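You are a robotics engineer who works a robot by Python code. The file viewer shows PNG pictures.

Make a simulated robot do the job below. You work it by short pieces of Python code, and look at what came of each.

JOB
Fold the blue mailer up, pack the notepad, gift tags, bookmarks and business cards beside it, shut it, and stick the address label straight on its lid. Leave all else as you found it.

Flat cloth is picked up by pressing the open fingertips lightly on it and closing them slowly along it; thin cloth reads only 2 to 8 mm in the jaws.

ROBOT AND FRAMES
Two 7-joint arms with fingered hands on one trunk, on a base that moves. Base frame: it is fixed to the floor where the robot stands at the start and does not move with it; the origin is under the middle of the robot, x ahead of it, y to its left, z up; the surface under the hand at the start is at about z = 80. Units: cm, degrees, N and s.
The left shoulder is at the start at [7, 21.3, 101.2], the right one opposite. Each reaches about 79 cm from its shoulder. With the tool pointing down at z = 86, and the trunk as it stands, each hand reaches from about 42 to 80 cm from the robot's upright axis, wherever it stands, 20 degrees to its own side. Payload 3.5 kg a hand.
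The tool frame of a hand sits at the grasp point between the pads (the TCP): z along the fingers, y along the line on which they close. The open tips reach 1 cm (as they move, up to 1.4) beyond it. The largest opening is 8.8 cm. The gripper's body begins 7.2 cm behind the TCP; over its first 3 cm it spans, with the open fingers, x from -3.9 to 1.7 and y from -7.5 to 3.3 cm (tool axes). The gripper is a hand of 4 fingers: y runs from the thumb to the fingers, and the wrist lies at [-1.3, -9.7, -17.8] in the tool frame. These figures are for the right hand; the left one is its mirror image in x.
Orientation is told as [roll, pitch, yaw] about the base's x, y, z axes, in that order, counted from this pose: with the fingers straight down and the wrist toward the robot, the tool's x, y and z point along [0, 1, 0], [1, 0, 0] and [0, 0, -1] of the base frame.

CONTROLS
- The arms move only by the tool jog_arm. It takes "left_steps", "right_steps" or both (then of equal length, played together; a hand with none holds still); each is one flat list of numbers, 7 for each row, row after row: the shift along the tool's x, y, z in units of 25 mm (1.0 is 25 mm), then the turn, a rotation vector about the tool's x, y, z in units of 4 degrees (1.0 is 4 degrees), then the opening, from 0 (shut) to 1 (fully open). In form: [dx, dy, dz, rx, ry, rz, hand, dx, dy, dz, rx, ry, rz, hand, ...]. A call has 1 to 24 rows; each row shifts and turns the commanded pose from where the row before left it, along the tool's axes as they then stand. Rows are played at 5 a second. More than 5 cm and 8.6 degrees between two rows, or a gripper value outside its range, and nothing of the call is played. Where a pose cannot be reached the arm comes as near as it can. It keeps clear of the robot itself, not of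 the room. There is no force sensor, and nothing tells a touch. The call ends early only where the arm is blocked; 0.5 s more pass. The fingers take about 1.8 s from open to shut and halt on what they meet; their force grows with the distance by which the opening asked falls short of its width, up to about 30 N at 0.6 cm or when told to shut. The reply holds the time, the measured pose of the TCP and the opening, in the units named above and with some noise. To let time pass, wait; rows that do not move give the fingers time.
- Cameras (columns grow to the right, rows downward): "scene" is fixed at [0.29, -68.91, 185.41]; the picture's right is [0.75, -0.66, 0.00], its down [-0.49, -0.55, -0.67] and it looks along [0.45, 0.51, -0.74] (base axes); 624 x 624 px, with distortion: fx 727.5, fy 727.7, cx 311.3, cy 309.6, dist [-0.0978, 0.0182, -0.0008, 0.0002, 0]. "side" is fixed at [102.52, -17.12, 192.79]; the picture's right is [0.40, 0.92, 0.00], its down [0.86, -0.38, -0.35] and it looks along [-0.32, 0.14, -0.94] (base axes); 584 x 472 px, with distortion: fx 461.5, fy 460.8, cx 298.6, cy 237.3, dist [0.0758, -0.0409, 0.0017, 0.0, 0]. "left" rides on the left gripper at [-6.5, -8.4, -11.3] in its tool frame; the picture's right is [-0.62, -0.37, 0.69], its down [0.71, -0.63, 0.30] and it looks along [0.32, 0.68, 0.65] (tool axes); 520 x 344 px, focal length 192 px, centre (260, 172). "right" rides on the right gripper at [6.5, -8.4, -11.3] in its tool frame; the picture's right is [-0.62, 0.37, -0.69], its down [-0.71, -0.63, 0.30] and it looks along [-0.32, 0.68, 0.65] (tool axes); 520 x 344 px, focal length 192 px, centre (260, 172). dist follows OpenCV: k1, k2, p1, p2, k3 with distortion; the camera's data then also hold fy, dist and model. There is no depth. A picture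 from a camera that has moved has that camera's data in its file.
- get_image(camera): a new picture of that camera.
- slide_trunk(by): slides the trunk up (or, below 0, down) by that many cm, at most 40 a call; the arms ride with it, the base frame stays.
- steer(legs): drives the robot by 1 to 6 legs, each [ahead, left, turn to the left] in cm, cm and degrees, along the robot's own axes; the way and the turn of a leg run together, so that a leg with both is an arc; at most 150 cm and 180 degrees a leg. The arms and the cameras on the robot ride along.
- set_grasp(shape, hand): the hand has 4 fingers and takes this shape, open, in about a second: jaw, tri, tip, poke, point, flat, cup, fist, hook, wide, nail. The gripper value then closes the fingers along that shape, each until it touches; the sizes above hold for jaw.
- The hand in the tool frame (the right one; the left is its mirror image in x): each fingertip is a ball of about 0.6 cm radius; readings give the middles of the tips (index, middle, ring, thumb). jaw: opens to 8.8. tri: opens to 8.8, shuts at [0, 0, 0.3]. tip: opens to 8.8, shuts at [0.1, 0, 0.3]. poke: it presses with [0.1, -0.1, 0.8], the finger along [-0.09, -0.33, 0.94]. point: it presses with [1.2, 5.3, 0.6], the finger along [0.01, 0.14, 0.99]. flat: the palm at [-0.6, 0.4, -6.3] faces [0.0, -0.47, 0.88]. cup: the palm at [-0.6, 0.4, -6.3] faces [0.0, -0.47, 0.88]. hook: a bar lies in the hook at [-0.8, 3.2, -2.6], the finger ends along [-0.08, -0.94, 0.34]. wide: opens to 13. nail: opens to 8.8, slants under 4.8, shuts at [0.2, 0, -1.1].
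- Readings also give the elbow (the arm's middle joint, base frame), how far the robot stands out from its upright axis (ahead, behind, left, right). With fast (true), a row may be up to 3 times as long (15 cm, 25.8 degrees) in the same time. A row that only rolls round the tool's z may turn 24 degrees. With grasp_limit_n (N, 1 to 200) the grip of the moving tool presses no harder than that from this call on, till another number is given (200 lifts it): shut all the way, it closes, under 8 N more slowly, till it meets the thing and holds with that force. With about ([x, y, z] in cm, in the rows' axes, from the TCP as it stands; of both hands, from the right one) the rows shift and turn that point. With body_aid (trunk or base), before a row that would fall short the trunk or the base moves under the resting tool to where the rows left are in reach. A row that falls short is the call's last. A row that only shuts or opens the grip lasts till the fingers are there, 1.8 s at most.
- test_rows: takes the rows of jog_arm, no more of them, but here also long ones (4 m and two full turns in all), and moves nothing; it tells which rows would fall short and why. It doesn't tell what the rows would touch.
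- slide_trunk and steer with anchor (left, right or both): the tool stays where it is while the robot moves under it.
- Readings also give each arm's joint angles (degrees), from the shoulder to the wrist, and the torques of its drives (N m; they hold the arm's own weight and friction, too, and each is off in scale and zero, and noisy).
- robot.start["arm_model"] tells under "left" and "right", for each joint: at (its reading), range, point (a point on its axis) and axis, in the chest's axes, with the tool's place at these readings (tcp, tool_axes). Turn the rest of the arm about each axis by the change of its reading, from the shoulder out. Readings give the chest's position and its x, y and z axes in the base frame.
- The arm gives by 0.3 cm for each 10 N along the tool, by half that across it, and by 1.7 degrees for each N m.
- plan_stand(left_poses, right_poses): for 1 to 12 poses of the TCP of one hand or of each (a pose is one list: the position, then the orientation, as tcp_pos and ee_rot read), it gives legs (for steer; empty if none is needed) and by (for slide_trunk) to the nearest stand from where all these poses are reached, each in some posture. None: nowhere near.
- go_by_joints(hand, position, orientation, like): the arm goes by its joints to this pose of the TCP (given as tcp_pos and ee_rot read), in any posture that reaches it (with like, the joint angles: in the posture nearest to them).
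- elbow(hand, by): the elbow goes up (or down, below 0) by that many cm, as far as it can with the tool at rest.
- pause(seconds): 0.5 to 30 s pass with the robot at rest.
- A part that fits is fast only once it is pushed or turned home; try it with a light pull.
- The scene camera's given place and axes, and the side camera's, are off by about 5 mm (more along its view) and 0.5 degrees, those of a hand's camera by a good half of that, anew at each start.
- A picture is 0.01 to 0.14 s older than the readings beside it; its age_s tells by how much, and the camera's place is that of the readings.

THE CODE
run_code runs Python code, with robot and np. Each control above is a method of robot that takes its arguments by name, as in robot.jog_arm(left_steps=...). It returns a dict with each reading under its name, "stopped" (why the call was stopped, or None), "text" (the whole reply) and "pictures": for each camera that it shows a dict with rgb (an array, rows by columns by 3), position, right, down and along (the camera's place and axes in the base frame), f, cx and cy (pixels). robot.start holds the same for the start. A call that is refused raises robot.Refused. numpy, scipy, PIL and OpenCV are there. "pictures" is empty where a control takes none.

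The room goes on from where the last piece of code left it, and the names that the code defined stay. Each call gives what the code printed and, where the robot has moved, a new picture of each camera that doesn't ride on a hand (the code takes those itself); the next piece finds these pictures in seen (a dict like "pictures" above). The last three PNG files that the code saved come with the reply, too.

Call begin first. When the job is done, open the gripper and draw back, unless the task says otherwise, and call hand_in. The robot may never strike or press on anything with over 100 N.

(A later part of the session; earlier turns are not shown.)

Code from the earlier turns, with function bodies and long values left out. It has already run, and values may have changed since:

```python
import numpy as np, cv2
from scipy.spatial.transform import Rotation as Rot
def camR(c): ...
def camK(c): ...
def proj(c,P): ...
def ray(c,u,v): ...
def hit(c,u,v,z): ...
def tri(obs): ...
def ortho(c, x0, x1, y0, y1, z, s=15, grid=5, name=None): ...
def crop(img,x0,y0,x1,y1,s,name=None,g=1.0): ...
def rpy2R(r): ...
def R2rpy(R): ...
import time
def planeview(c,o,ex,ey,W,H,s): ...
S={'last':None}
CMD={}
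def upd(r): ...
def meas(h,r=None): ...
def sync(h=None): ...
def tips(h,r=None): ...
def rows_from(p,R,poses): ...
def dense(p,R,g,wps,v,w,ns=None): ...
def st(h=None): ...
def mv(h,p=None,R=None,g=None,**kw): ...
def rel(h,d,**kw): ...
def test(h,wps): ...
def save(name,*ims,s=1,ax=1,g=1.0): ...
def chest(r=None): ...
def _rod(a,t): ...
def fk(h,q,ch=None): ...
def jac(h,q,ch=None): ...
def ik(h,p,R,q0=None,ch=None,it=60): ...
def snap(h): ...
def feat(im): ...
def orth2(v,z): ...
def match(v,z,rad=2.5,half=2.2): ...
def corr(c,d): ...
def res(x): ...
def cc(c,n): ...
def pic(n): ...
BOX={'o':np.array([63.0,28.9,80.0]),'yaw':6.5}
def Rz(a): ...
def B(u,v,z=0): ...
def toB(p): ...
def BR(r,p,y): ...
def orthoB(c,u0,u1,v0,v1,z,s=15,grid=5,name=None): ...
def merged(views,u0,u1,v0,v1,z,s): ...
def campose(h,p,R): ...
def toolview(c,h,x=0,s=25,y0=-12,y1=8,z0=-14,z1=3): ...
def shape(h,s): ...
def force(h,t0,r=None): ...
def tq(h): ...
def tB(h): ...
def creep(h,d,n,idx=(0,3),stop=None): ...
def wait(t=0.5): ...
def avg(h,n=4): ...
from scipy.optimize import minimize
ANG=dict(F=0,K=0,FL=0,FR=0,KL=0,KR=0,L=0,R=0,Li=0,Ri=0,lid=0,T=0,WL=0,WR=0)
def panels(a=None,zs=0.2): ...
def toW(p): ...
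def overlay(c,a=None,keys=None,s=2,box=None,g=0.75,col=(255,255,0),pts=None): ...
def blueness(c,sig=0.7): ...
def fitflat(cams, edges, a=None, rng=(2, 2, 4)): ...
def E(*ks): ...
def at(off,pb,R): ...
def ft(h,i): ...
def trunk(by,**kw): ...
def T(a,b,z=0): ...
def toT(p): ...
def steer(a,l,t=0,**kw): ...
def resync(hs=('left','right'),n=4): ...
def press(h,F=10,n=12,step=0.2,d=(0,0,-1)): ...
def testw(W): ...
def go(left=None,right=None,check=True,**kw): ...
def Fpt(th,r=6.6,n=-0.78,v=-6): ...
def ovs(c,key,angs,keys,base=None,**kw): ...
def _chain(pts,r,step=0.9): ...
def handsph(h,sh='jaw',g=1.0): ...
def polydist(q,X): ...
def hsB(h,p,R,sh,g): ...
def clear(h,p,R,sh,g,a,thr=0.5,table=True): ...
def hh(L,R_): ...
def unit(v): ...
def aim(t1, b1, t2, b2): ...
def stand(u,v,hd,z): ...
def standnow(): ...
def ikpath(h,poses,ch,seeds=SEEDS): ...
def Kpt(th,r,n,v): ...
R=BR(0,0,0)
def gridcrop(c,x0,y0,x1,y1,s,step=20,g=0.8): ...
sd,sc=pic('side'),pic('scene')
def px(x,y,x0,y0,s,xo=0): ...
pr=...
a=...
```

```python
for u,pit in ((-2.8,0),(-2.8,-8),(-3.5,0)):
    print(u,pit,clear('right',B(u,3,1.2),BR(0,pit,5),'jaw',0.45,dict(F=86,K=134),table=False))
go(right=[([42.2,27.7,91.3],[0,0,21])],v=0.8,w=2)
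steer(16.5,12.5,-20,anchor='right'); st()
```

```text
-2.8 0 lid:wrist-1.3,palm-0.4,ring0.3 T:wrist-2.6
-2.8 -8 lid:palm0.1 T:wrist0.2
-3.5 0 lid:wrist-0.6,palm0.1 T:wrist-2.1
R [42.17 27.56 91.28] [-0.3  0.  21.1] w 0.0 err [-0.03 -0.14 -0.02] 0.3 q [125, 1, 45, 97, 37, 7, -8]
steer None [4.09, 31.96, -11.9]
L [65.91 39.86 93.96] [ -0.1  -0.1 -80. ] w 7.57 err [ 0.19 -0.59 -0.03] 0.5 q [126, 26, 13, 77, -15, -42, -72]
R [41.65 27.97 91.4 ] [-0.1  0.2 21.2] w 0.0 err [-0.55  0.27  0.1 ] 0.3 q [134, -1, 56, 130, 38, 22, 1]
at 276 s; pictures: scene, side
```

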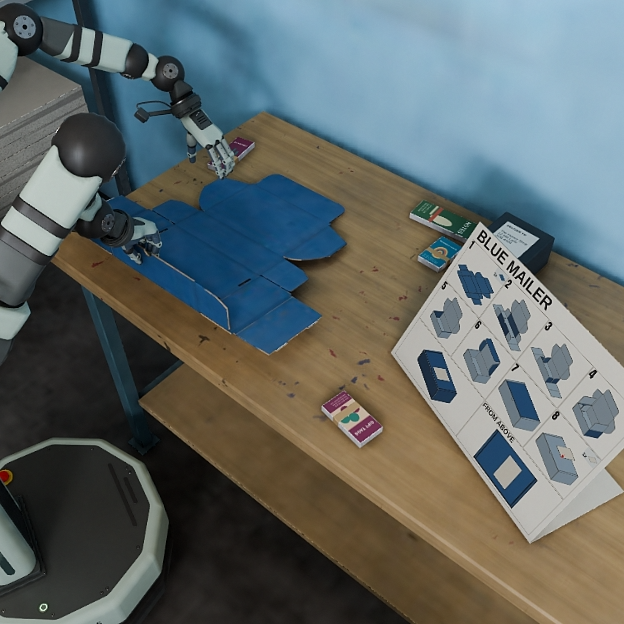

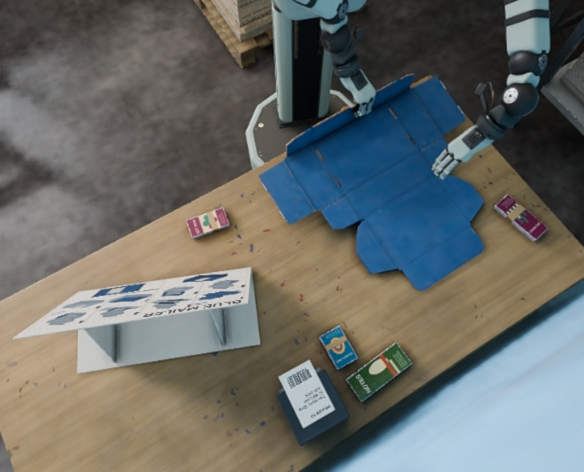

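```python
src=r'''
def classes(c):
    f=c['rgb'].astype(np.float32); s=f.sum(-1)+20
    b=(f[...,2]-f[...,0])/s; 
    blue=np.clip((b-0.16)/0.08,0,1)*(f[...,0]<0.55*f[...,2]+5); tab=np.clip((-b-0.04)/0.08,0,1)
    return blue-tab
def maskof(c,P,tf,ss=3):
    m=np.zeros((c['rgb'].shape[0]*ss,c['rgb'].shape[1]*ss),np.uint8)
    for k,q in P.items():
        w=tf(q); w=np.vstack([np.linspace(w[i],w[(i+1)%len(w)],3,endpoint=False) for i in range(len(w))])
        dep=(w-c['position'])@c['along']
        if dep.min()<1:
            o=[]
            for i in range(len(w)):
                j=(i+1)%len(w)
                if dep[i]>=1: o.append(w[i])
                if (dep[i]>=1)!=(dep[j]>=1): o.append(w[i]+(w[j]-w[i])*(1-dep[i])/(dep[j]-dep[i]))
            if len(o)<3: continue
            w=np.array(o)
        uv=(proj(c,w)+0.5)*ss-0.5; cv2.fillPoly(m,[(np.clip(uv,-2e4,2e4)*16).astype(np.int32)],1,cv2.LINE_8,4)
    return m
def fit(cams,free=(),pose=True,tilt=False,a=None,apply=True,step=1.0):
    A=dict(ANG); A.update(a or {}); Cs=[cv2.resize(classes(c),None,fx=2,fy=2,interpolation=cv2.INTER_LINEAR) for c in cams]
    o0,y0=BOX['o'].copy(),BOX['yaw']; names=(['x','y','yaw'] if pose else [])+(['z','pit','rol'] if tilt else [])+list(free)
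    sc_={'x':1,'y':1,'yaw':2,'z':1,'pit':2,'rol':2}; S_=np.array([sc_.get(n,8) for n in names])*step
    x0=np.array([ (tilt[['z','pit','rol'].index(n)] if n in('z','pit','rol') else 0) for n in names],float)
    def un(x):
        d=dict(zip(names,x)); a2={k:A[k]+d.get(k,0) for k in A}
        R=Rot.from_euler('xyz',[d.get('rol',0),d.get('pit',0),y0+d.get('yaw',0)],degrees=True).as_matrix(); o=o0+[d.get('x',0),d.get('y',0),d.get('z',0)]
        return d,a2,R,o
    def f(x):
        d,a2,R,o=un(x); P=panels(a2)
        return -sum(cv2.mean(C,maskof(c,P,lambda q:o+q@R.T,2))[0]*0+float(C[maskof(c,P,lambda q:o+q@R.T,2)>0].sum())*(0.3 if c['hand'] in('left','right') else 1) for c,C in zip(cams,Cs)) if False else -sum(float(C[maskof(c,P,lambda q:o+q@R.T,2)>0].sum())*(0.3 if c['hand'] in('left','right') else 1) for c,C in zip(cams,Cs))
    x=x0
    for k in (1.5,0.4):
        x=minimize(f,x,method='Nelder-Mead',options=dict(initial_simplex=x+np.vstack([np.zeros(len(x)),np.diag(S_*k)]),xatol=.03,fatol=2,maxfev=120*len(x))).x
    d,a2,R,o=un(x); print('fit',{k:round(float(a2[k] if k in A else v),2) for k,v in d.items()})
    if apply:
        BOX['o']=np.array([o[0],o[1],80.]); BOX['yaw']=float(y0+d.get('yaw',0)); ANG.update(a2); print('  box',BOX['o'],round(BOX['yaw'],1),'table',toT(BOX['o'])[:2])
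    return lambda q:o+np.asarray(q)@R.T
'''
open('lib10.py','w').write(src); exec(src)
BOX['o']=np.array([50.3,26.6,80]);BOX['yaw']=10.; ANG['F']=93
sd,sc=pic('side'),pic('scene')
t=time.time(); tf=fit([sd,sc],tilt=(5.3,8,0)); print(time.time()-t)
P=panels(); print(toB(tf(P['KL'])),toB(tf(P['WL'])),toB(tf(P['T'])))
print(standnow())
```

```text
fit {'x': -0.51, 'y': -0.32, 'yaw': -0.59, 'z': 5.71, 'pit': 8.46, 'rol': 0.44}
  box [49.79 26.28 80.  ] 9.4 table [ 12.54 -32.84]
3.9837028980255127
[[ 8.4  12.35  4.76]
 [ 8.51 20.    4.8 ]
 [14.25 20.    3.95]
 [15.38 17.65  3.76]
 [15.72 12.35  3.67]] [[16.12 11.5   3.6 ]
 [16.76 13.5   3.52]
 [19.24 16.1   3.17]
 [22.9  18.5   2.65]
 [28.73 18.5   1.78]
 [31.1  11.5   1.37]] [[ 31.77 -11.     1.1 ]
 [ 37.01 -11.     0.32]
 [ 38.4  -10.4    0.12]
 [ 38.94  -9.     0.05]
 [ 38.96   9.     0.18]
 [ 38.42  10.4    0.27]
 [ 37.03  11.     0.49]
 [ 31.79  11.     1.27]]
(np.float64(-43.621542508770105), np.float64(12.834156867037533), -21.311785197563893, np.float64(113.24))
at 276 s; pictures: none, as the robot has not moved
```

```python
resync(('left',),3); CMD['right']=meas('right')
go(right=[(CMD['right'][0]+[0.4,0,3],None)],v=1)
go(left=[(B(19,20,14),BR(0,-5,-90))]); shape('left','flat'); offM=ft('left',1); print(offM)
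R=BR(0,-15,-93)
go(left=[(at(offM,(20.5,22.5,8),R),R),(at(offM,(20.5,22,1.3),R),R)],v=2); print(tB('left'))
save('a.png',pic('left'),s=1.4,g=0.8)
```

```text
R [41.87 27.94 94.47] [-0.1  0.3 21.2] w 0.0 err [-0.17 -0.02  0.06] 0.1 q [138, 2, 58, 130, 38, 16, 0]
L [65.2  49.09 94.04] [  0.4  -5.  -80.6] w 7.57 err [-0.07 -0.03  0.04] 0.4 q [128, 38, 6, 77, -22, -49, -79]
[ 0.88  8.56 -1.16]
L [64.86 59.16 78.22] [  0.2 -15.1 -83.5] w 0.0 err [0.2  0.   0.26] 0.3 q [77, 50, 45, 36, -30, -70, -92]
[[18.81 22.71  2.22]
 [20.74 21.78  2.09]
 [22.59 22.42  2.27]
 [16.54 26.65  3.23]]
at 284 s; pictures: scene, side, a.png
```

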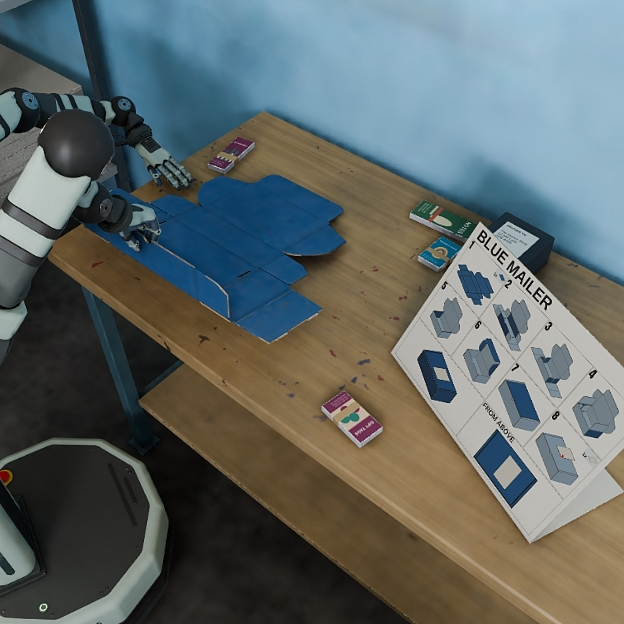

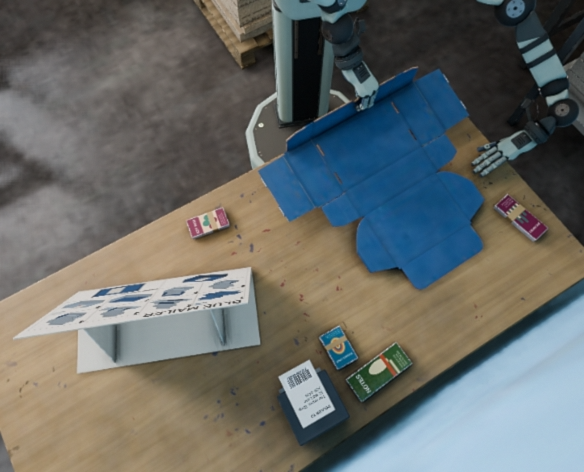

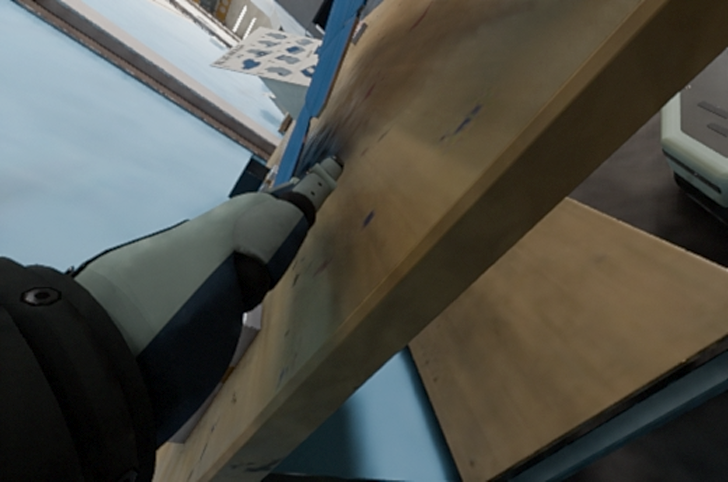

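```python
print(S['last']['left_elbow']); offM=ft('left',1); print(offM)
R=BR(0,-17,-93)
go(left=[(at(offM,(20.3,21,1.1),R),R),(at(offM,(19.5,9,1.1),R),R)],v=1.2); print(tB('left'))
a=pic('left')
p=CMD['right'][0].copy(); p[2]=85.0; p[0]-=0.6
go(right=[(p,None)],v=1); 
save('a.png',a,pic('left'),g=0.8)
```

```text
[39.11, 67.69, 106.38]
[ 0.92  8.88 -1.61]
L [65.76 45.91 77.16] [  0.  -17.1 -83.5] w 0.0 err [ 0.01 -0.31  0.2 ] 0.1 q [85, 41, 35, 52, -30, -50, -88]
[[17.55  9.64  1.42]
 [19.47  8.7   1.31]
 [21.38  9.37  1.57]
 [15.4  13.55  2.26]]
R [41.5  27.92 85.01] [-0.1  0.2 21.2] w 0.0 err [ 0.06 -0.04  0.01] 0.0 q [124, -6, 49, 127, 35, 32, -1]
at 290 s; pictures: scene, side, a.png
```

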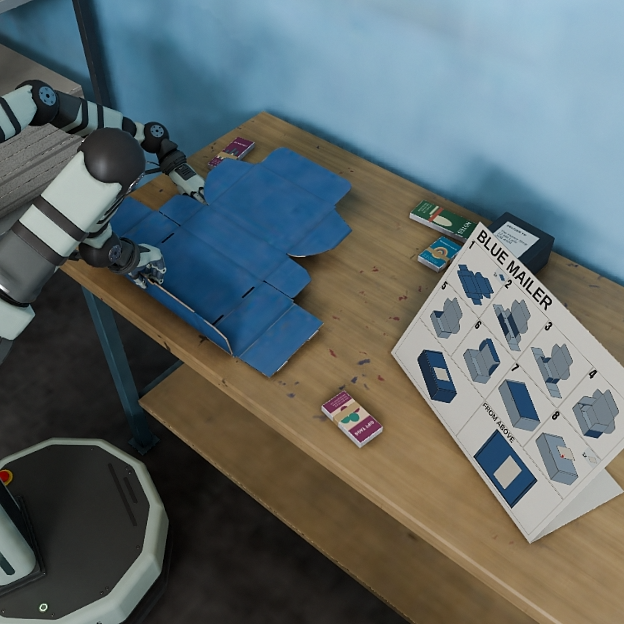

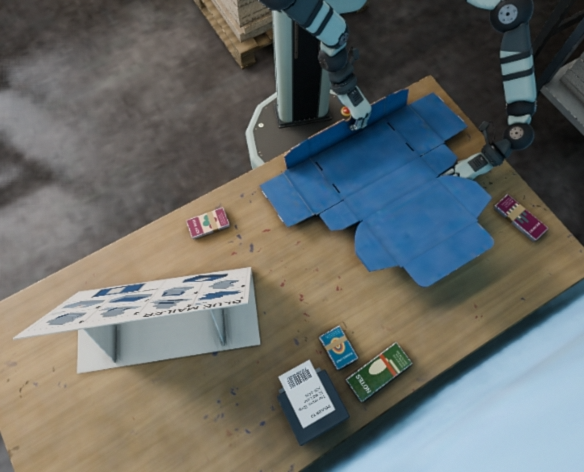

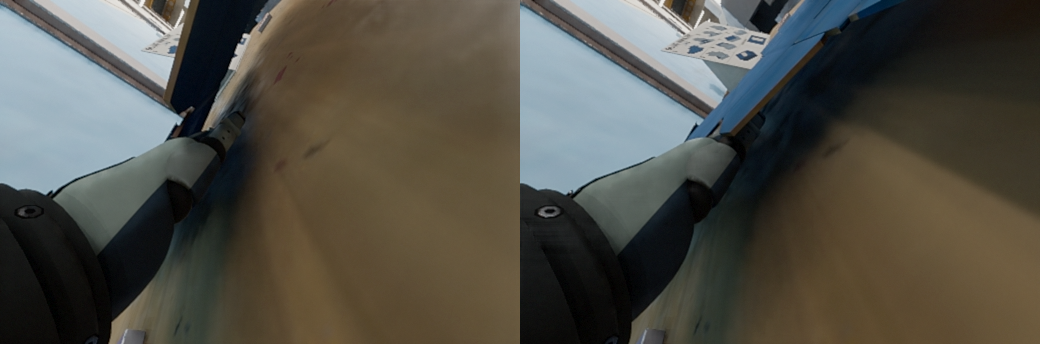

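```python
mv('right',g=0.4,grasp_limit_n=200); wait()
go(right=[(CMD['right'][0]+[0,0,9],None)],v=2,quiet=True)
shape('right','flat'); wait(1); oR=ft('right',1); print(S['last']['right_fingertips'])
sd,sc=pic('side'),pic('scene'); ANG['F']=88; tf=fit([sd,sc],tilt=(1.3,-9,0))
for pit,u in ((10,1),(14,1),(18,0.5)):
    R=BR(0,pit,0); print(pit,u,clear('right',at(oR,(u,4,0.85),R),R,'flat',1,dict(F=88,K=134),1.5,False),testw({'right':[(at(oR,(u,4,9),R),R),(at(oR,(u,4,0.5),R),R)]}))
```

```text
R [41.49 27.9  85.  ] [-0.1  0.3 21.2] w 3.5 err [ 0.05 -0.06  0.  ] 0.1 q [124, -6, 49, 127, 35, 32, -1]
[[1.01, 8.1, -2.08], [-0.87, 8.75, -1.27], [-2.75, 8.2, -2.02], [3.36, 4.72, -3.89]]
fit {'x': 0.7, 'y': -0.07, 'yaw': -1.89, 'z': 2.04, 'pit': -4.58, 'rol': 4.36}
  box [50.5  26.21 80.  ] 7.5 table [ 13.22 -33.02]
10 1 F:thumb-0.6,palm0.5 lid:wrist0.5 T:wrist-2.1 every row is in reach
14 1 F:thumb0.1,palm1.3 lid:wrist-0.8 T:wrist-3.8 every row is in reach
18 0.5 F:thumb0.5 lid:wrist-1.6,palm1.1 T:wrist-3.5,cam1.3 every row is in reach
at 295 s; pictures: scene, side
```

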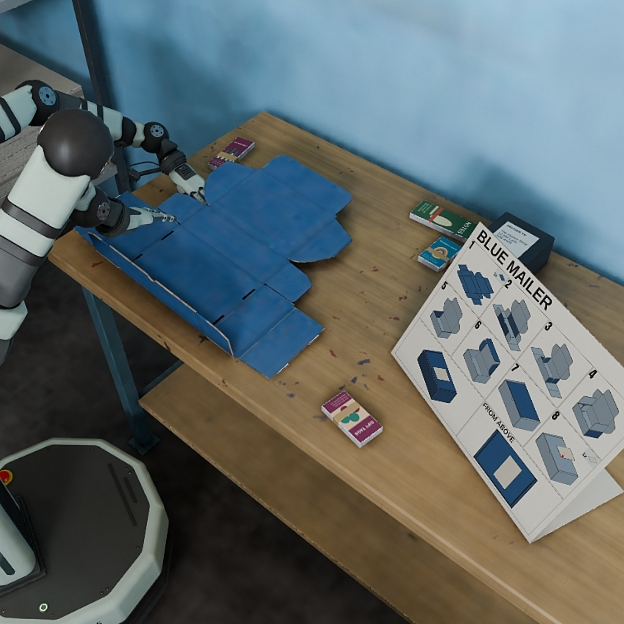

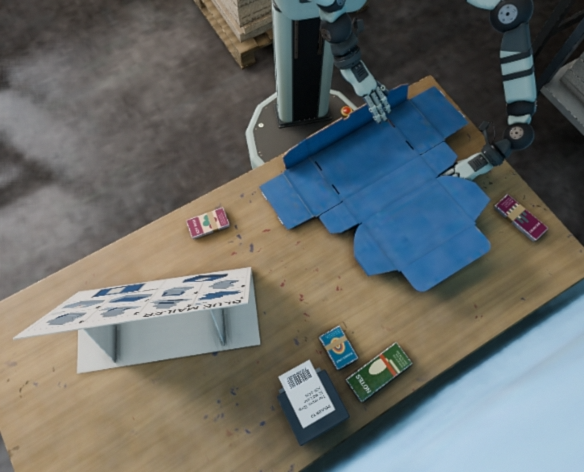

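```python
shape('right','jaw')
R=BR(0,1,0)
go(right=[(B(-2.2,4,12),R,0.45),(B(-2.2,4,4.5),R)]); go(right=[(B(-2.2,4,1.6),R)],v=0.6)
press('right',16)
sd,sc=pic('side'),pic('scene'); ANG['K']=15; fit([sd,sc],free=('K','F','WL'))
save('a.png',overlay(sd,s=2.5),overlay(sc,s=2.5)); print(tB('right'),tB('left'))
```

```text
R [47.83 29.74 84.34] [-0.1  1.   7.5] w 3.91 err [ 0.04 -0.15 -0.16] 0.1 q [121, -13, 50, 110, 42, 21, 9]
R [47.84 29.94 82.08] [0.  0.3 7.6] w 4.0 err [0.05 0.05 0.48] 0.7 q [114, -12, 50, 107, 44, 26, 6]
press right steps 7 F 18.5 give 0.61 tips z [0.82 0.94 1.25 0.93]
fit {'x': 0.13, 'y': 0.03, 'yaw': -0.16, 'K': 22.96, 'F': 83.44, 'WL': 11.41}
  box [50.63 26.24 80.  ] 7.4 table [ 13.36 -33.  ]
[[ 0.41  4.34  0.82]
 [ 0.44  2.94  0.94]
 [ 0.56  1.6   1.25]
 [-4.76  3.9   0.93]] [[16.32 10.74  1.21]
 [18.16  9.71  1.39]
 [19.98 10.38  1.46]
 [13.95 14.38  2.24]]
at 305 s; pictures: scene, side, a.png
```

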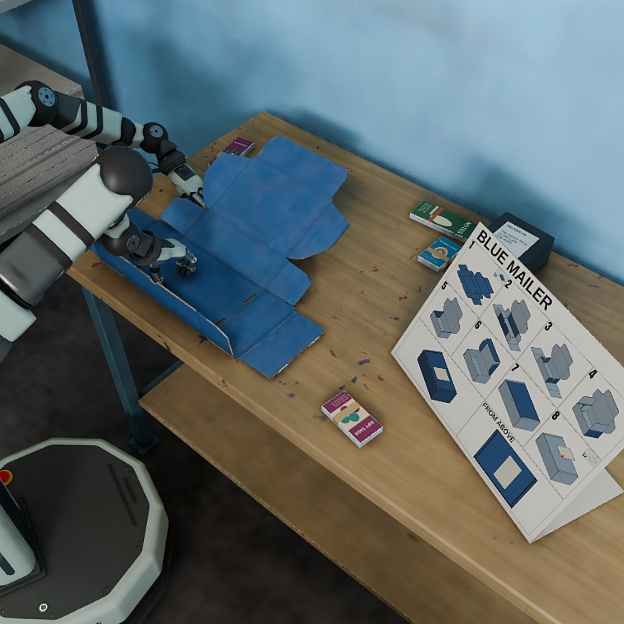

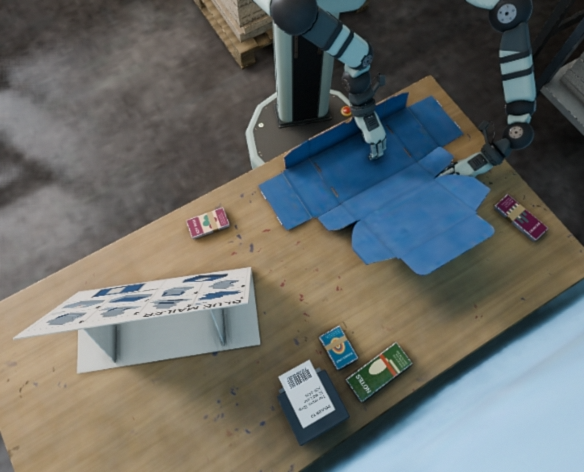

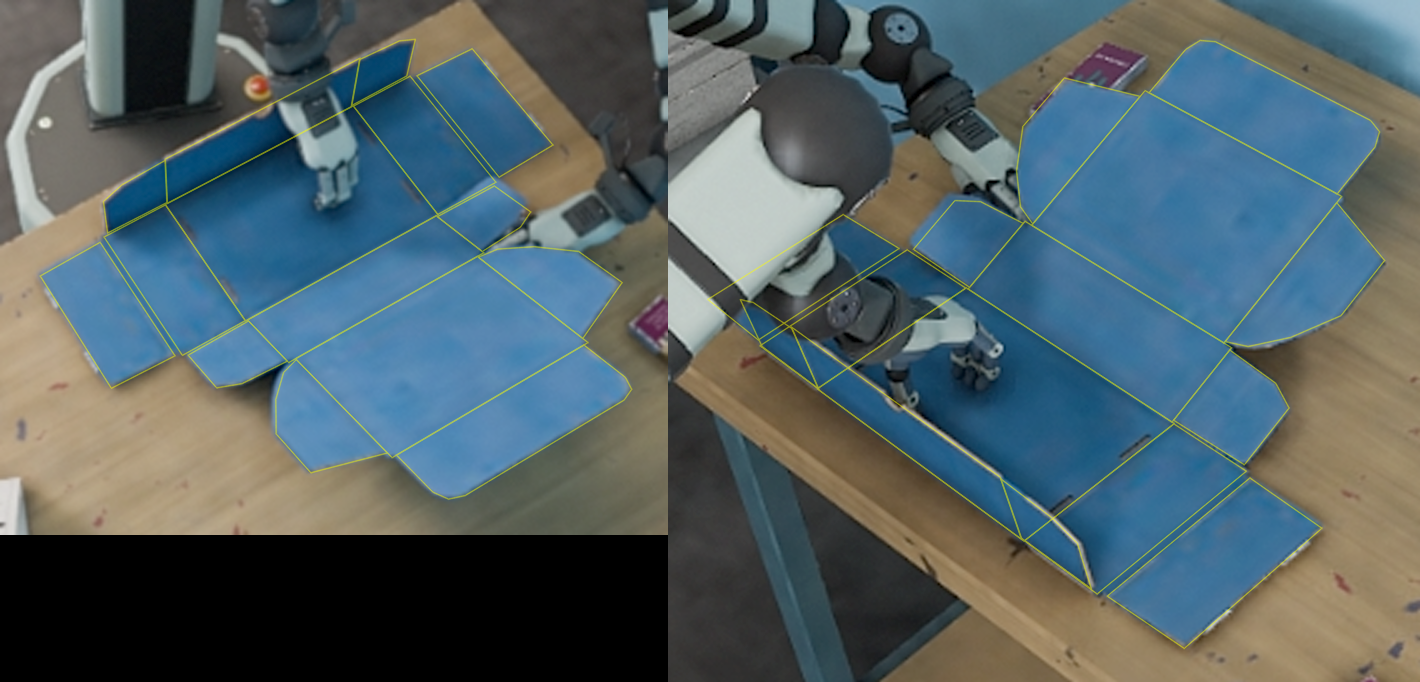

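```python
def Kpose(th,r,R,v=5):
    p=at(offM,Kpt(th,r,-1,v),R); t=np.radians(th); N=np.array([-np.sin(t),0,np.cos(t)])
    n,X,rr=hsB('left',p,R,'flat',1); d=(X-[8.25,0,0.2])@N+rr+0.13; m=abs(X[:,1])<12.3
    i=np.where(m)[0][d[m].argmax()]; p=p-Rz(BOX['yaw'])@N*d[i]; X=X-N*d[i]
    return p,n[i],round((X[i]-[8.25,0,0.2])@np.array([np.cos(t),0,np.sin(t)]),1)
KP={}
for th,r,rp in [(30,10.5,(0,-24,-95)),(40,10.5,(0,-30,-97)),(55,10,(0,-30,-100)),(70,9.5,(0,-26,-100)),(85,8.5,(0,-22,-100)),(100,8,(-5,-18,-97)),(112,7.3,(-10,-14,-92)),(124,6.5,(-15,-10,-85)),(134,6,(-20,-7,-80)),(138,6,(-20,-7,-78))]:
    R=BR(*rp); p,n,rc=Kpose(th,r,R); KP[th]=(p,R); print(th,n,rc,toB(p+R@offM),clear('left',p,R,'flat',1,dict(K=th,WL=0),0.3))
print(testw({'left':list(KP.values())})); print(ikpath('left',list(KP.values()),chest(),[S['last']['left_joint angles']])[2].round())
```

```text
30 thumbtip 7.1 [18.92  5.    2.73] K:thumbtip0.0,thumb0.2 lid:thumb0.3 WL:palm-0.5
40 thumbtip 7.3 [18.35  5.    4.5 ] K:thumbtip0.0 lid:thumbtip0.2
55 thumbtip 7.7 [17.01  5.    6.27] K:thumbtip0.0 lid:thumbtip0.0
70 thumbtip 8.4 [15.54  5.    7.66] K:thumbtip0.2 lid:thumbtip-0.0
85 thumbtip 8.7 [13.47  5.    8.28] lid:thumbtip-0.0
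100 thumbtip 9.9 [11.05  5.    8.82] lid:thumbtip-0.0
112 thumbtip 10.6 [8.96 5.   8.36] lid:thumbtip-0.0
124 thumbtip 11.1 [6.96 5.   7.17] lid:thumbtip-0.0,thumb0.3
134 thumbtip 11.3 [5.27 5.   5.66] K:idxtip0.1 lid:thumbtip-0.0,idxtip0.1,thumb0.2
138 idxtip 7.8 [4.78 5.   5.31] K:idxtip0.0 lid:idxtip0.0,thumbtip0.1,thumb0.3
every row is in reach
[[ 70.  31.  56.  29. -29. -65. -88.]
 [ 66.  29.  67.  24. -23. -73. -95.]
 [ 70.  33.  62.  31. -28. -72. -91.]
 [ 83.  38.  43.  48. -36. -60. -84.]
 [ 95.  39.  28.  63. -37. -51. -84.]
 [106.  38.  19.  75. -33. -46. -83.]
 [113.  38.  14.  86. -29. -40. -80.]
 [117.  38.  11.  96. -24. -33. -77.]
 [118.  38.  10. 100. -22. -29. -73.]
 [118.  38.  10. 103. -21. -26. -73.]]
at 305 s; pictures: scene, side
```

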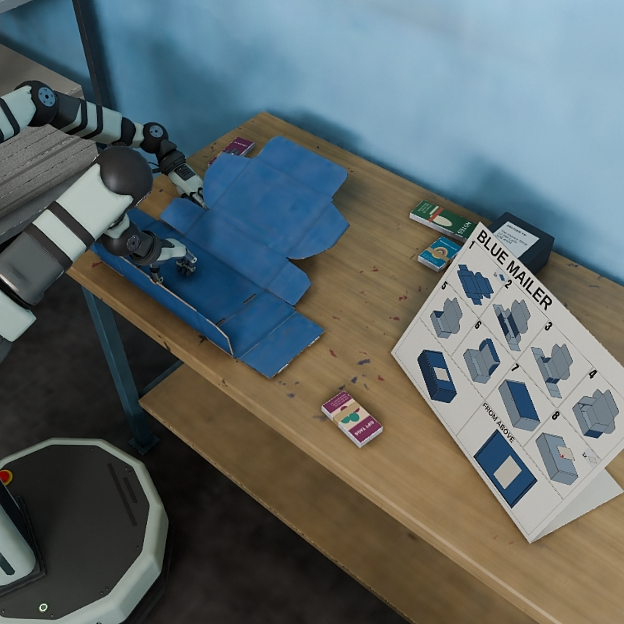

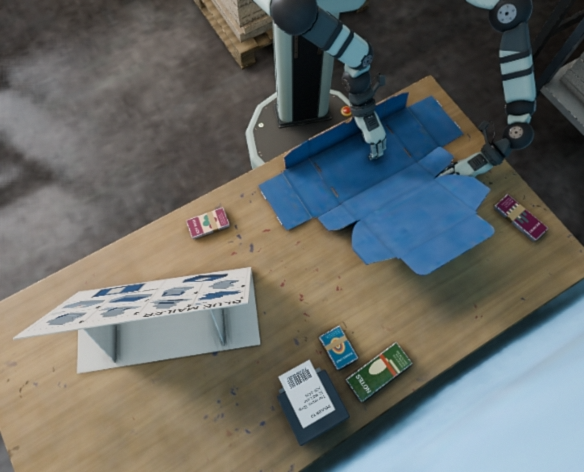

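```python
go(left=[(CMD['left'][0]+[0,0,1.2],None)]+[KP[t] for t in (30,40,55,70)],v=1.0,w=3)
sd,sc=pic('side'),pic('scene'); ANG.update(K=70,WL=0); fit([sd,sc],free=('K','lid'))
go(left=[KP[t] for t in (85,100)],v=1.0,w=3)
sd,sc=pic('side'),pic('scene'); ANG.update(K=98); fit([sd,sc],free=('K','lid'))
save('a.png',overlay(sd,s=2.5),overlay(sc,s=2.5)); print(tB('right'),tB('left'))
```

```text
L [64.76 40.61 82.32] [  0.6 -26.2 -93. ] w 8.07 err [-0.05  0.11  0.  ] 0.6 q [84, 39, 43, 51, -36, -59, -86]
fit {'x': -0.45, 'y': -0.84, 'yaw': -5.23, 'K': 75.05, 'lid': -4.13}
  box [50.18 25.4  80.  ] 2.1 table [ 12.8  -33.77]
L [59.95 40.29 84.87] [ -4.4 -18.6 -90. ] w 8.07 err [ 0.11 -0.29  0.25] 0.8 q [106, 40, 22, 77, -29, -46, -86]
fit {'x': -0.35, 'y': -0.09, 'yaw': 0.48, 'K': 96.56, 'lid': -2.57}
  box [49.83 25.31 80.  ] 2.6 table [ 12.44 -33.81]
[[ 0.92  5.39  0.87]
 [ 1.29  3.91  1.02]
 [ 1.21  2.56  1.34]
 [-4.45  4.42  0.99]] [[ 9.65  7.57  9.33]
 [11.47  6.57  9.15]
 [13.33  7.15  9.2 ]
 [ 8.28 11.1  10.92]]
at 311 s; pictures: scene, side, a.png
```

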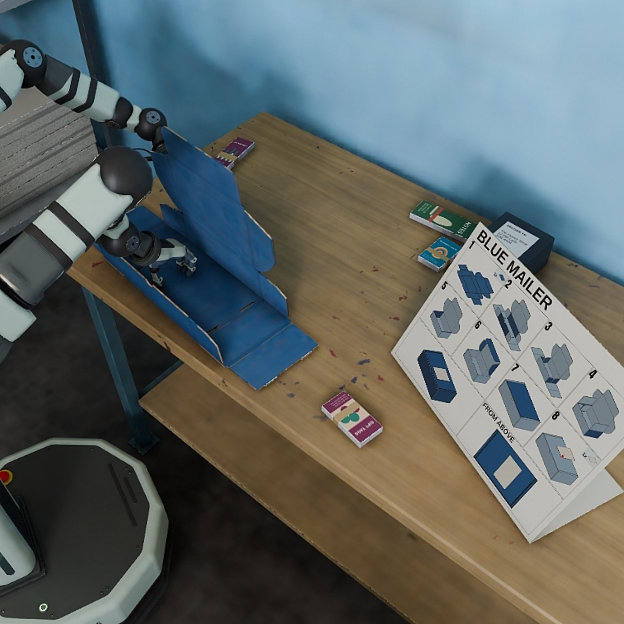

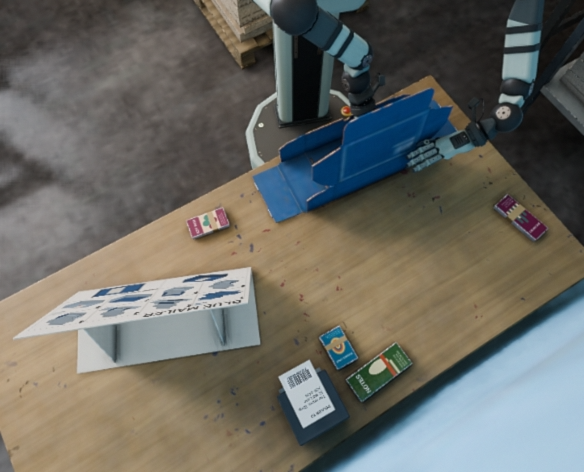

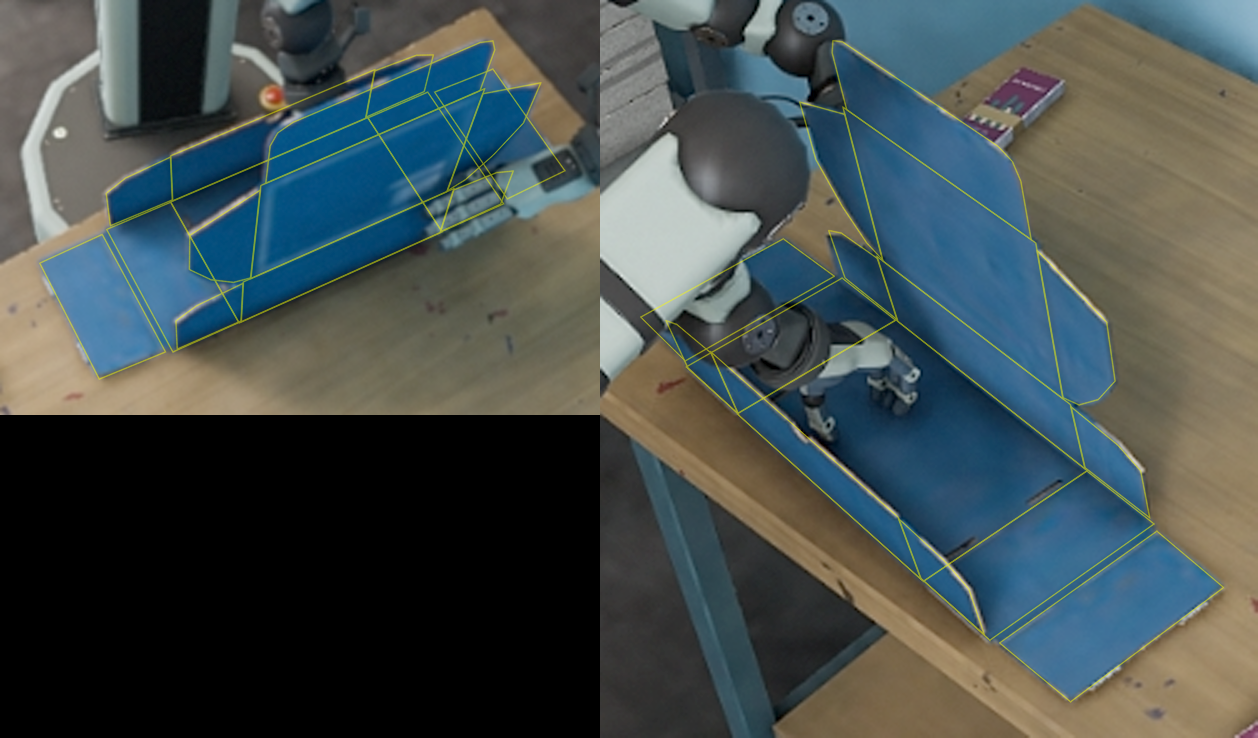

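```python
offM=ft('left',1); KP={}
for th,r,rp in [(80,8.5,(0,-22,-98)),(100,7.5,(-5,-18,-95)),(112,6.5,(-12,-14,-90)),(124,6,(-20,-10,-83)),(133,5.6,(-28,-5,-76)),(138,5.5,(-30,-4,-74))]:
    R=BR(*rp); p,n,rc=Kpose(th,r,R,v=6); KP[th]=(p,R); print(th,n,rc,toB(p+R@offM),clear('left',p,R,'flat',1,dict(K=th,WL=0,lid=0),0.3),hh((p,R,'flat',1),(*meas('right'),'jaw',.45)))
go(left=[KP[t] for t in (112,124,133)],v=0.8,w=3)
sd,sc=pic('side'),pic('scene'); ANG.update(K=130); fit([sd,sc],free=('K','lid','T'))
save('a.png',overlay(sd,s=2.5),overlay(sc,s=2.5)); print(tB('right'),tB('left'))
```

```text
80 thumbtip 8.3 [14.34  6.    7.76] K:thumbtip0.1 lid:thumbtip-0.0 WL:thumbtip0.0 (np.float64(9.7), 'thumbtip', 'idx')
100 thumbtip 9.4 [11.32  6.    8.36] lid:thumbtip-0.0 WL:thumbtip0.0 (np.float64(7.5), 'idxtip', 'idx')
112 thumbtip 9.9 [9.26 6.   7.62] lid:thumbtip-0.0 WL:thumbtip0.2 (np.float64(5.4), 'idxtip', 'idx')
124 thumbtip 10.7 [6.99 6.   6.59] lid:thumbtip0.0,thumb0.2 WL:thumb0.3 (np.float64(3.1), 'idxtip', 'idx')
133 idxtip 7.5 [5.43 6.   5.23] K:idxtip0.0 lid:idxtip0.1,thumbtip0.3 (np.float64(1.3), 'idxtip', 'idx')
138 idxtip 7.4 [4.93 6.   4.73] K:idxtip0.0,midtip0.2 lid:idxtip0.1 (np.float64(0.7), 'idxtip', 'idx')
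L [51.17 39.45 83.76] [-28.5  -5.5 -72.5] w 8.07 err [ 0.18 -0.02  0.29] 1.1 q [114, 40, 17, 95, -17, -39, -68]
fit {'x': -0.05, 'y': 0.07, 'yaw': -0.05, 'K': 124.85, 'lid': -0.46, 'T': 7.84}
  box [49.78 25.38 80.  ] 2.6 table [ 12.4  -33.73]
[[ 0.46  5.31  0.88]
 [ 1.19  4.13  0.87]
 [ 1.4   2.73  1.04]
 [-3.47  4.61  0.95]] [[4.09 6.48 6.68]
 [5.79 5.98 5.58]
 [7.36 6.99 5.01]
 [2.34 9.48 9.4 ]]
at 314 s; pictures: scene, side, a.png
```

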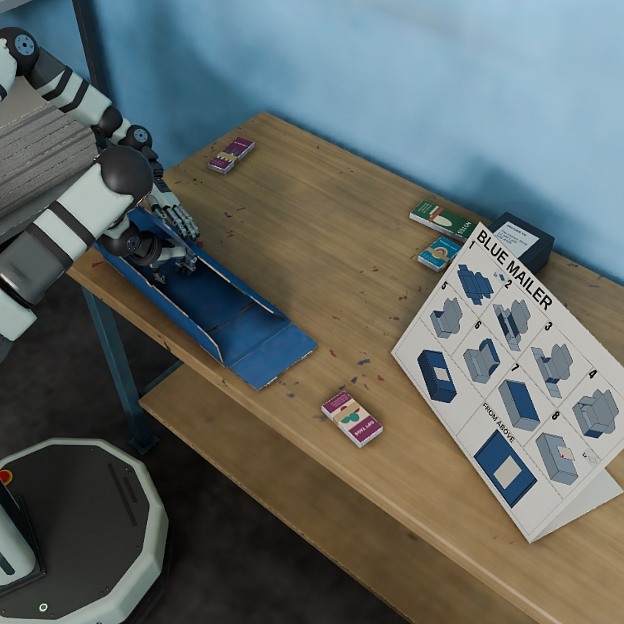

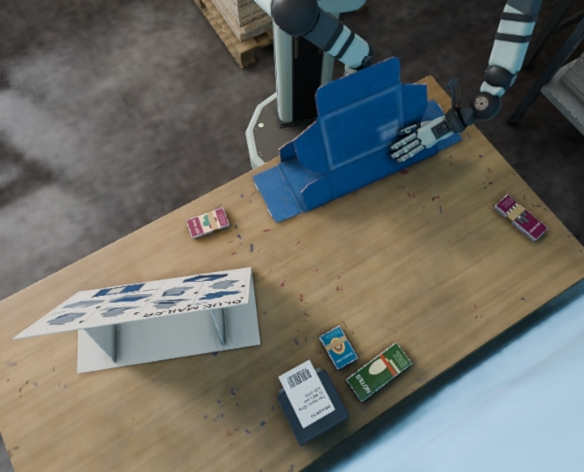

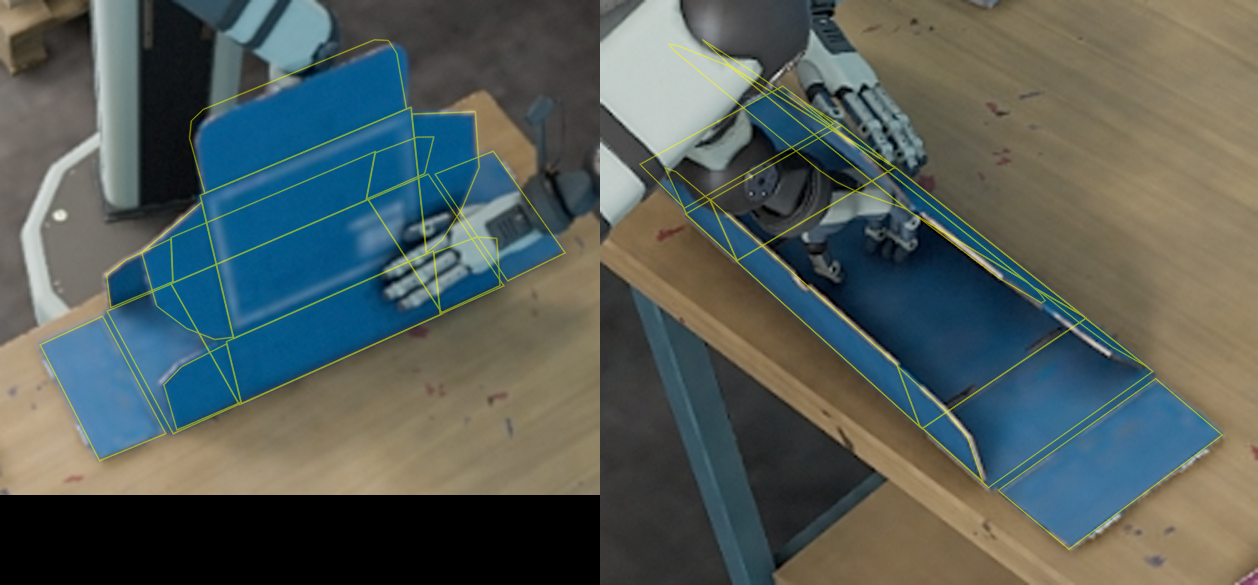

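```python
go(left=[KP[t] for t in (124,112,100,80)],v=1.2,w=4,quiet=True)
rel('left',[1.5,0,0]); wait()
sd,sc=pic('side'),pic('scene'); ANG.update(K=88,T=0,lid=0); fit([sd,sc],free=('K','lid','T','F'))
save('a.png',overlay(sd,s=2.5),overlay(sc,s=2.5))
```

```text
L [65.46 39.63 83.13] [  0.1 -22.2 -95.5] w 8.07 err [0.27 0.02 0.18] 0.2 q [87, 35, 39, 48, -35, -61, -84]
fit {'x': 0.0, 'y': -0.08, 'yaw': 0.17, 'K': 88.58, 'lid': -0.3, 'T': -1.14, 'F': 84.84}
  box [49.78 25.3  80.  ] 2.7 table [ 12.39 -33.82]
at 319 s; pictures: scene, side, a.png
```

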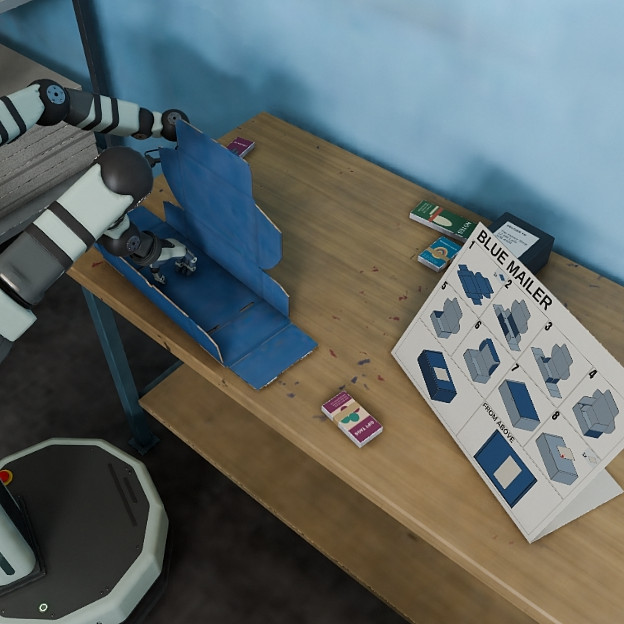

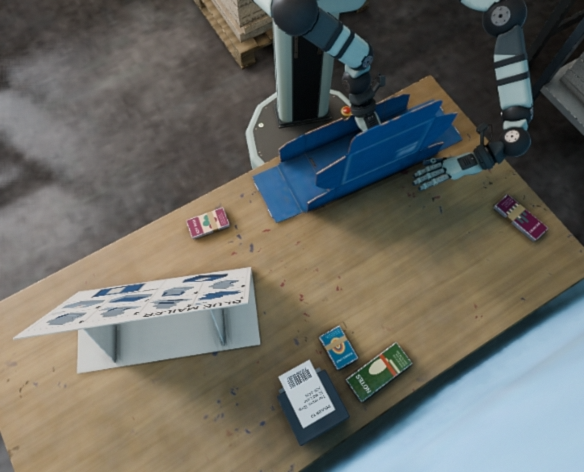

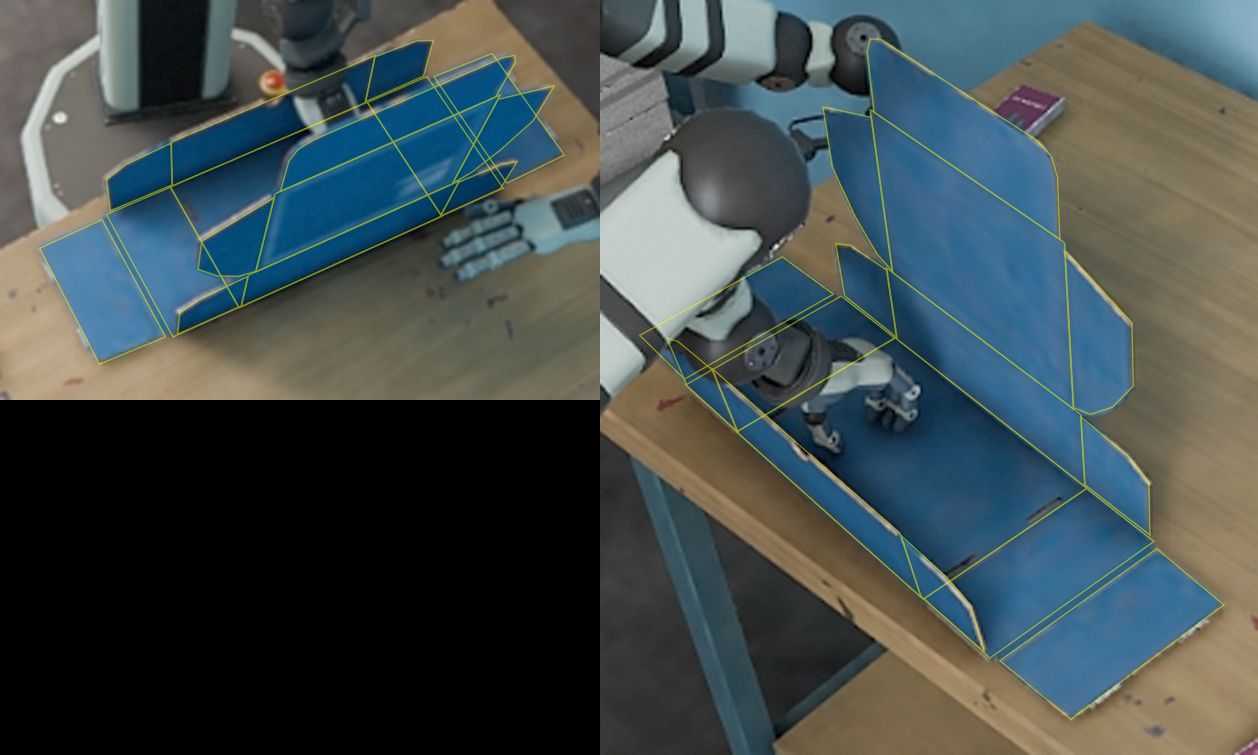

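```python
pm=((KP[133][0]*0.35+KP[138][0]*0.65),KP[138][1])
go(left=[KP[t] for t in (80,100,112,124,133)]+[pm],v=1.0,w=4,quiet=True); wait()
go(left=[KP[t] for t in (133,124,112,100,80)],v=1.2,w=4,quiet=True)
go(left=[(CMD['left'][0]+[1.5,0,0],None),(CMD['left'][0]+[1.5,17,2],None)]); wait()
sd,sc=pic('side'),pic('scene'); fit([sd,sc],free=('K','lid','F','KL'))
save('a.png',overlay(pic('left'),s=1.5,box=(0,0,520,344)),overlay(sc,s=2))
```

```text
L [65.26 56.59 85.05] [  0.5 -22.  -95.4] w 8.07 err [ 0.07 -0.02  0.1 ] 0.5 q [77, 45, 58, 25, -26, -91, -94]
fit {'x': -0.04, 'y': 0.06, 'yaw': -0.02, 'K': 99.61, 'lid': 0.2, 'F': 83.76, 'KL': 1.07}
  box [49.74 25.36 80.  ] 2.7 table [ 12.35 -33.75]
at 329 s; pictures: scene, side, a.png
```

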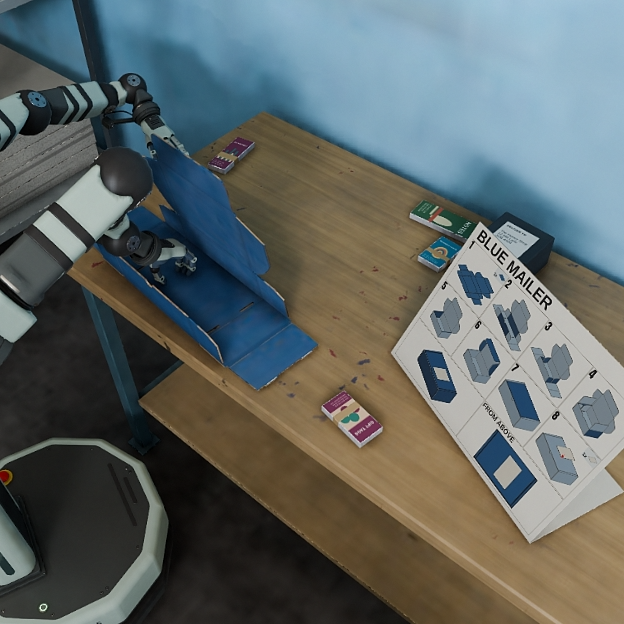

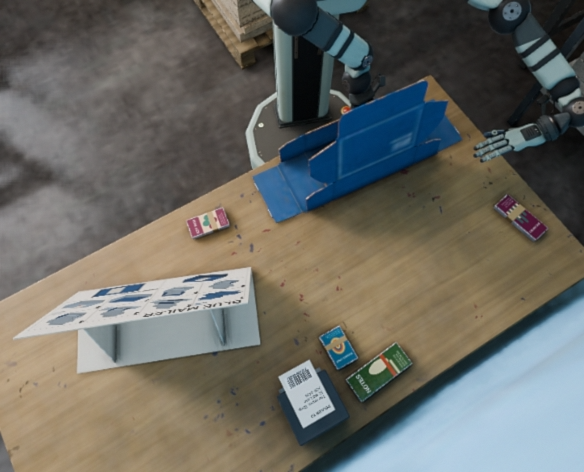

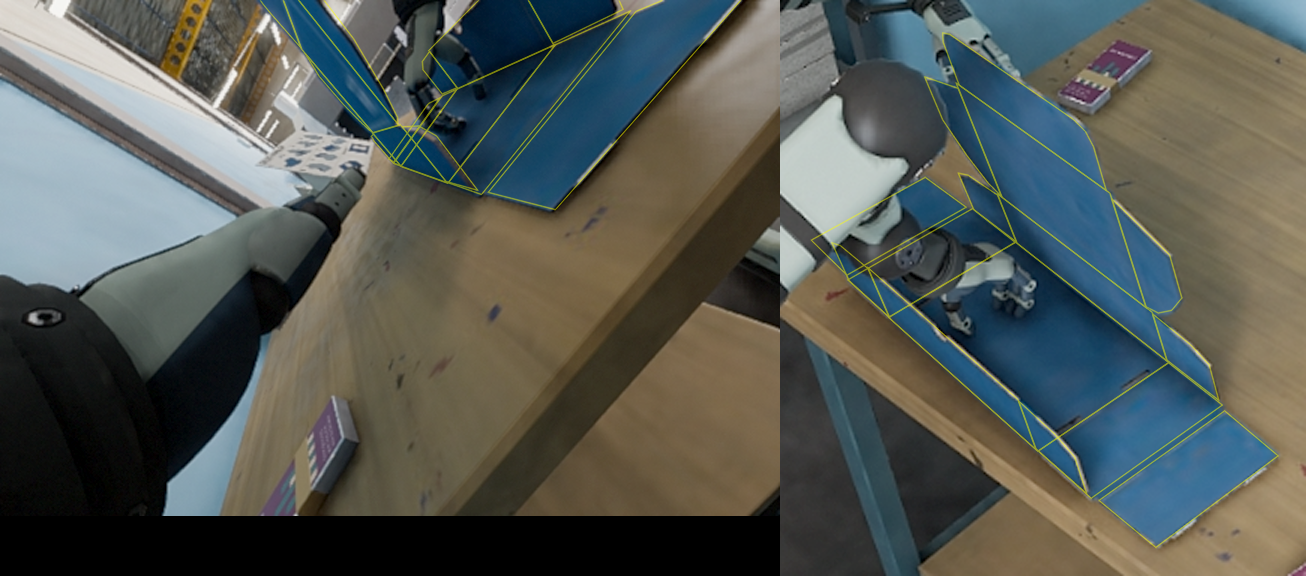

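```python
src=r'''
def frame(key,a):
    q=panels(a)[key]; a2=dict(a); a2[key]=dict(ANG,**a)[key]+0.5; q2=panels(a2)[key]
    o=q[0]; e=unit(q[-1]-q[0]); d=q[1]-q[0]; d=unit(d-e*(d@e)); n=np.cross(e,d)
    if n@(q2[2]-q[2])<0: n=-n
    return (q[0]+q[-1])/2,e,d,n      # hinge middle, hinge axis, outward along panel, folding direction
def pushpose(h,sh,g,off,key,ang,r,s,R,a=None,parts=None):
    a=dict(a or {}); a[key]=ang; o,e,d,n=frame(key,a)
    p=at(off,o+e*s+d*r-n*0.75,R)
    if parts:
        nm,X,rr=hsB(h,p,R,sh,g); m=np.isin(nm,parts); dd=((X-o)@n+rr+0.13)[m].max(); p=p-Rz(BOX['yaw'])@n*dd
    return p,R
'''
open('lib11.py','w').write(src); exec(src)
go(right=[(CMD['right'][0]+[0,0,1.5],None),(B(-2.5,-2,10),BR(0,0,20))],left=[(B(8,36,14),BR(0,-10,-90))],v=2.5)
trunk(9); resync()
go(right=[(B(0.5,-4,10),BR(0,0,72),0.7),(B(1,-4,1.9),None)]); press('right',14)
sd,sc=pic('side'),pic('scene'); fit([sd,sc],free=('K','F'))
FP={}; offM=ft('left',1)
for th,r,rp in [(70,6,(10,-15,-75)),(85,6,(12,-14,-78)),(100,6,(18,-12,-84)),(115,5.8,(24,-9,-92)),(127,5.6,(28,-6,-98)),(132,5.6,(28,-6,-98))]:
    R=BR(*rp); p,R=pushpose('left','flat',1,offM,'F',th,r-1,7,R,parts=['ringtip','midtip','idxtip']); FP[th]=(p,R)
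    print(th,toB(p+R@offM),clear('left',p,R,'flat',1,dict(F=th),0.3),hh((p,R,'flat',1),(*meas('right'),'jaw',.7)),clear('right',*meas('right'),'jaw',.7,dict(F=th),0.5,False))
print(testw({'left':[(at(offM,(-12,24,14),FP[70][1]),FP[70][1])]+list(FP.values())}))
```

```text
L [55.84 61.42 94.13] [  0.  -10.3 -87.2] w 8.07 err [-0.19 -0.28  0.13] 0.3 q [135, 43, -30, 77, -68, -53, -71]
R [47.25 23.25 90.13] [ 0.1 -0.1 22.9] w 3.91 err [-0.09  0.01  0.13] 0.2 q [128, 10, 47, 122, 29, 19, -22]
None [4.66, 31.83, 121.99]
R [50.96 21.55 82.21] [ 0.   0.1 74.4] w 6.31 err [0.03 0.14 0.31] 0.3 q [96, 9, 33, 82, -4, -16, -91]
press right steps 7 F 14.1 give 0.5 tips z [1.01 1.03 1.27 0.99]
fit {'x': 0.0, 'y': 0.0, 'yaw': -0.0, 'K': 99.62, 'F': 83.93}
  box [49.74 25.36 80.  ] 2.7 table [ 12.35 -33.75]
70 [-12.05   7.     4.14] F:ringtip0.0,ring0.1 (np.float64(13.5), 'ringtip', 'idx') 
85 [-11.01   7.     4.98] F:ringtip0.0,ring0.2 (np.float64(12.6), 'ringtip', 'idx') 
100 [-9.63  7.    5.52] F:ringtip0.0 (np.float64(11.4), 'ringtip', 'idx') 
115 [-8.05  7.    5.4 ] F:ringtip-0.0 (np.float64(10.1), 'ringtip', 'idx') 
127 [-6.78  7.    4.85] F:ringtip0.0 (np.float64(8.9), 'ringtip', 'idx') 
132 [-6.27  7.    4.61] F:ringtip-0.0 (np.float64(8.5), 'ringtip', 'idx') 
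every row is in reach
at 342 s; pictures: scene, side
```

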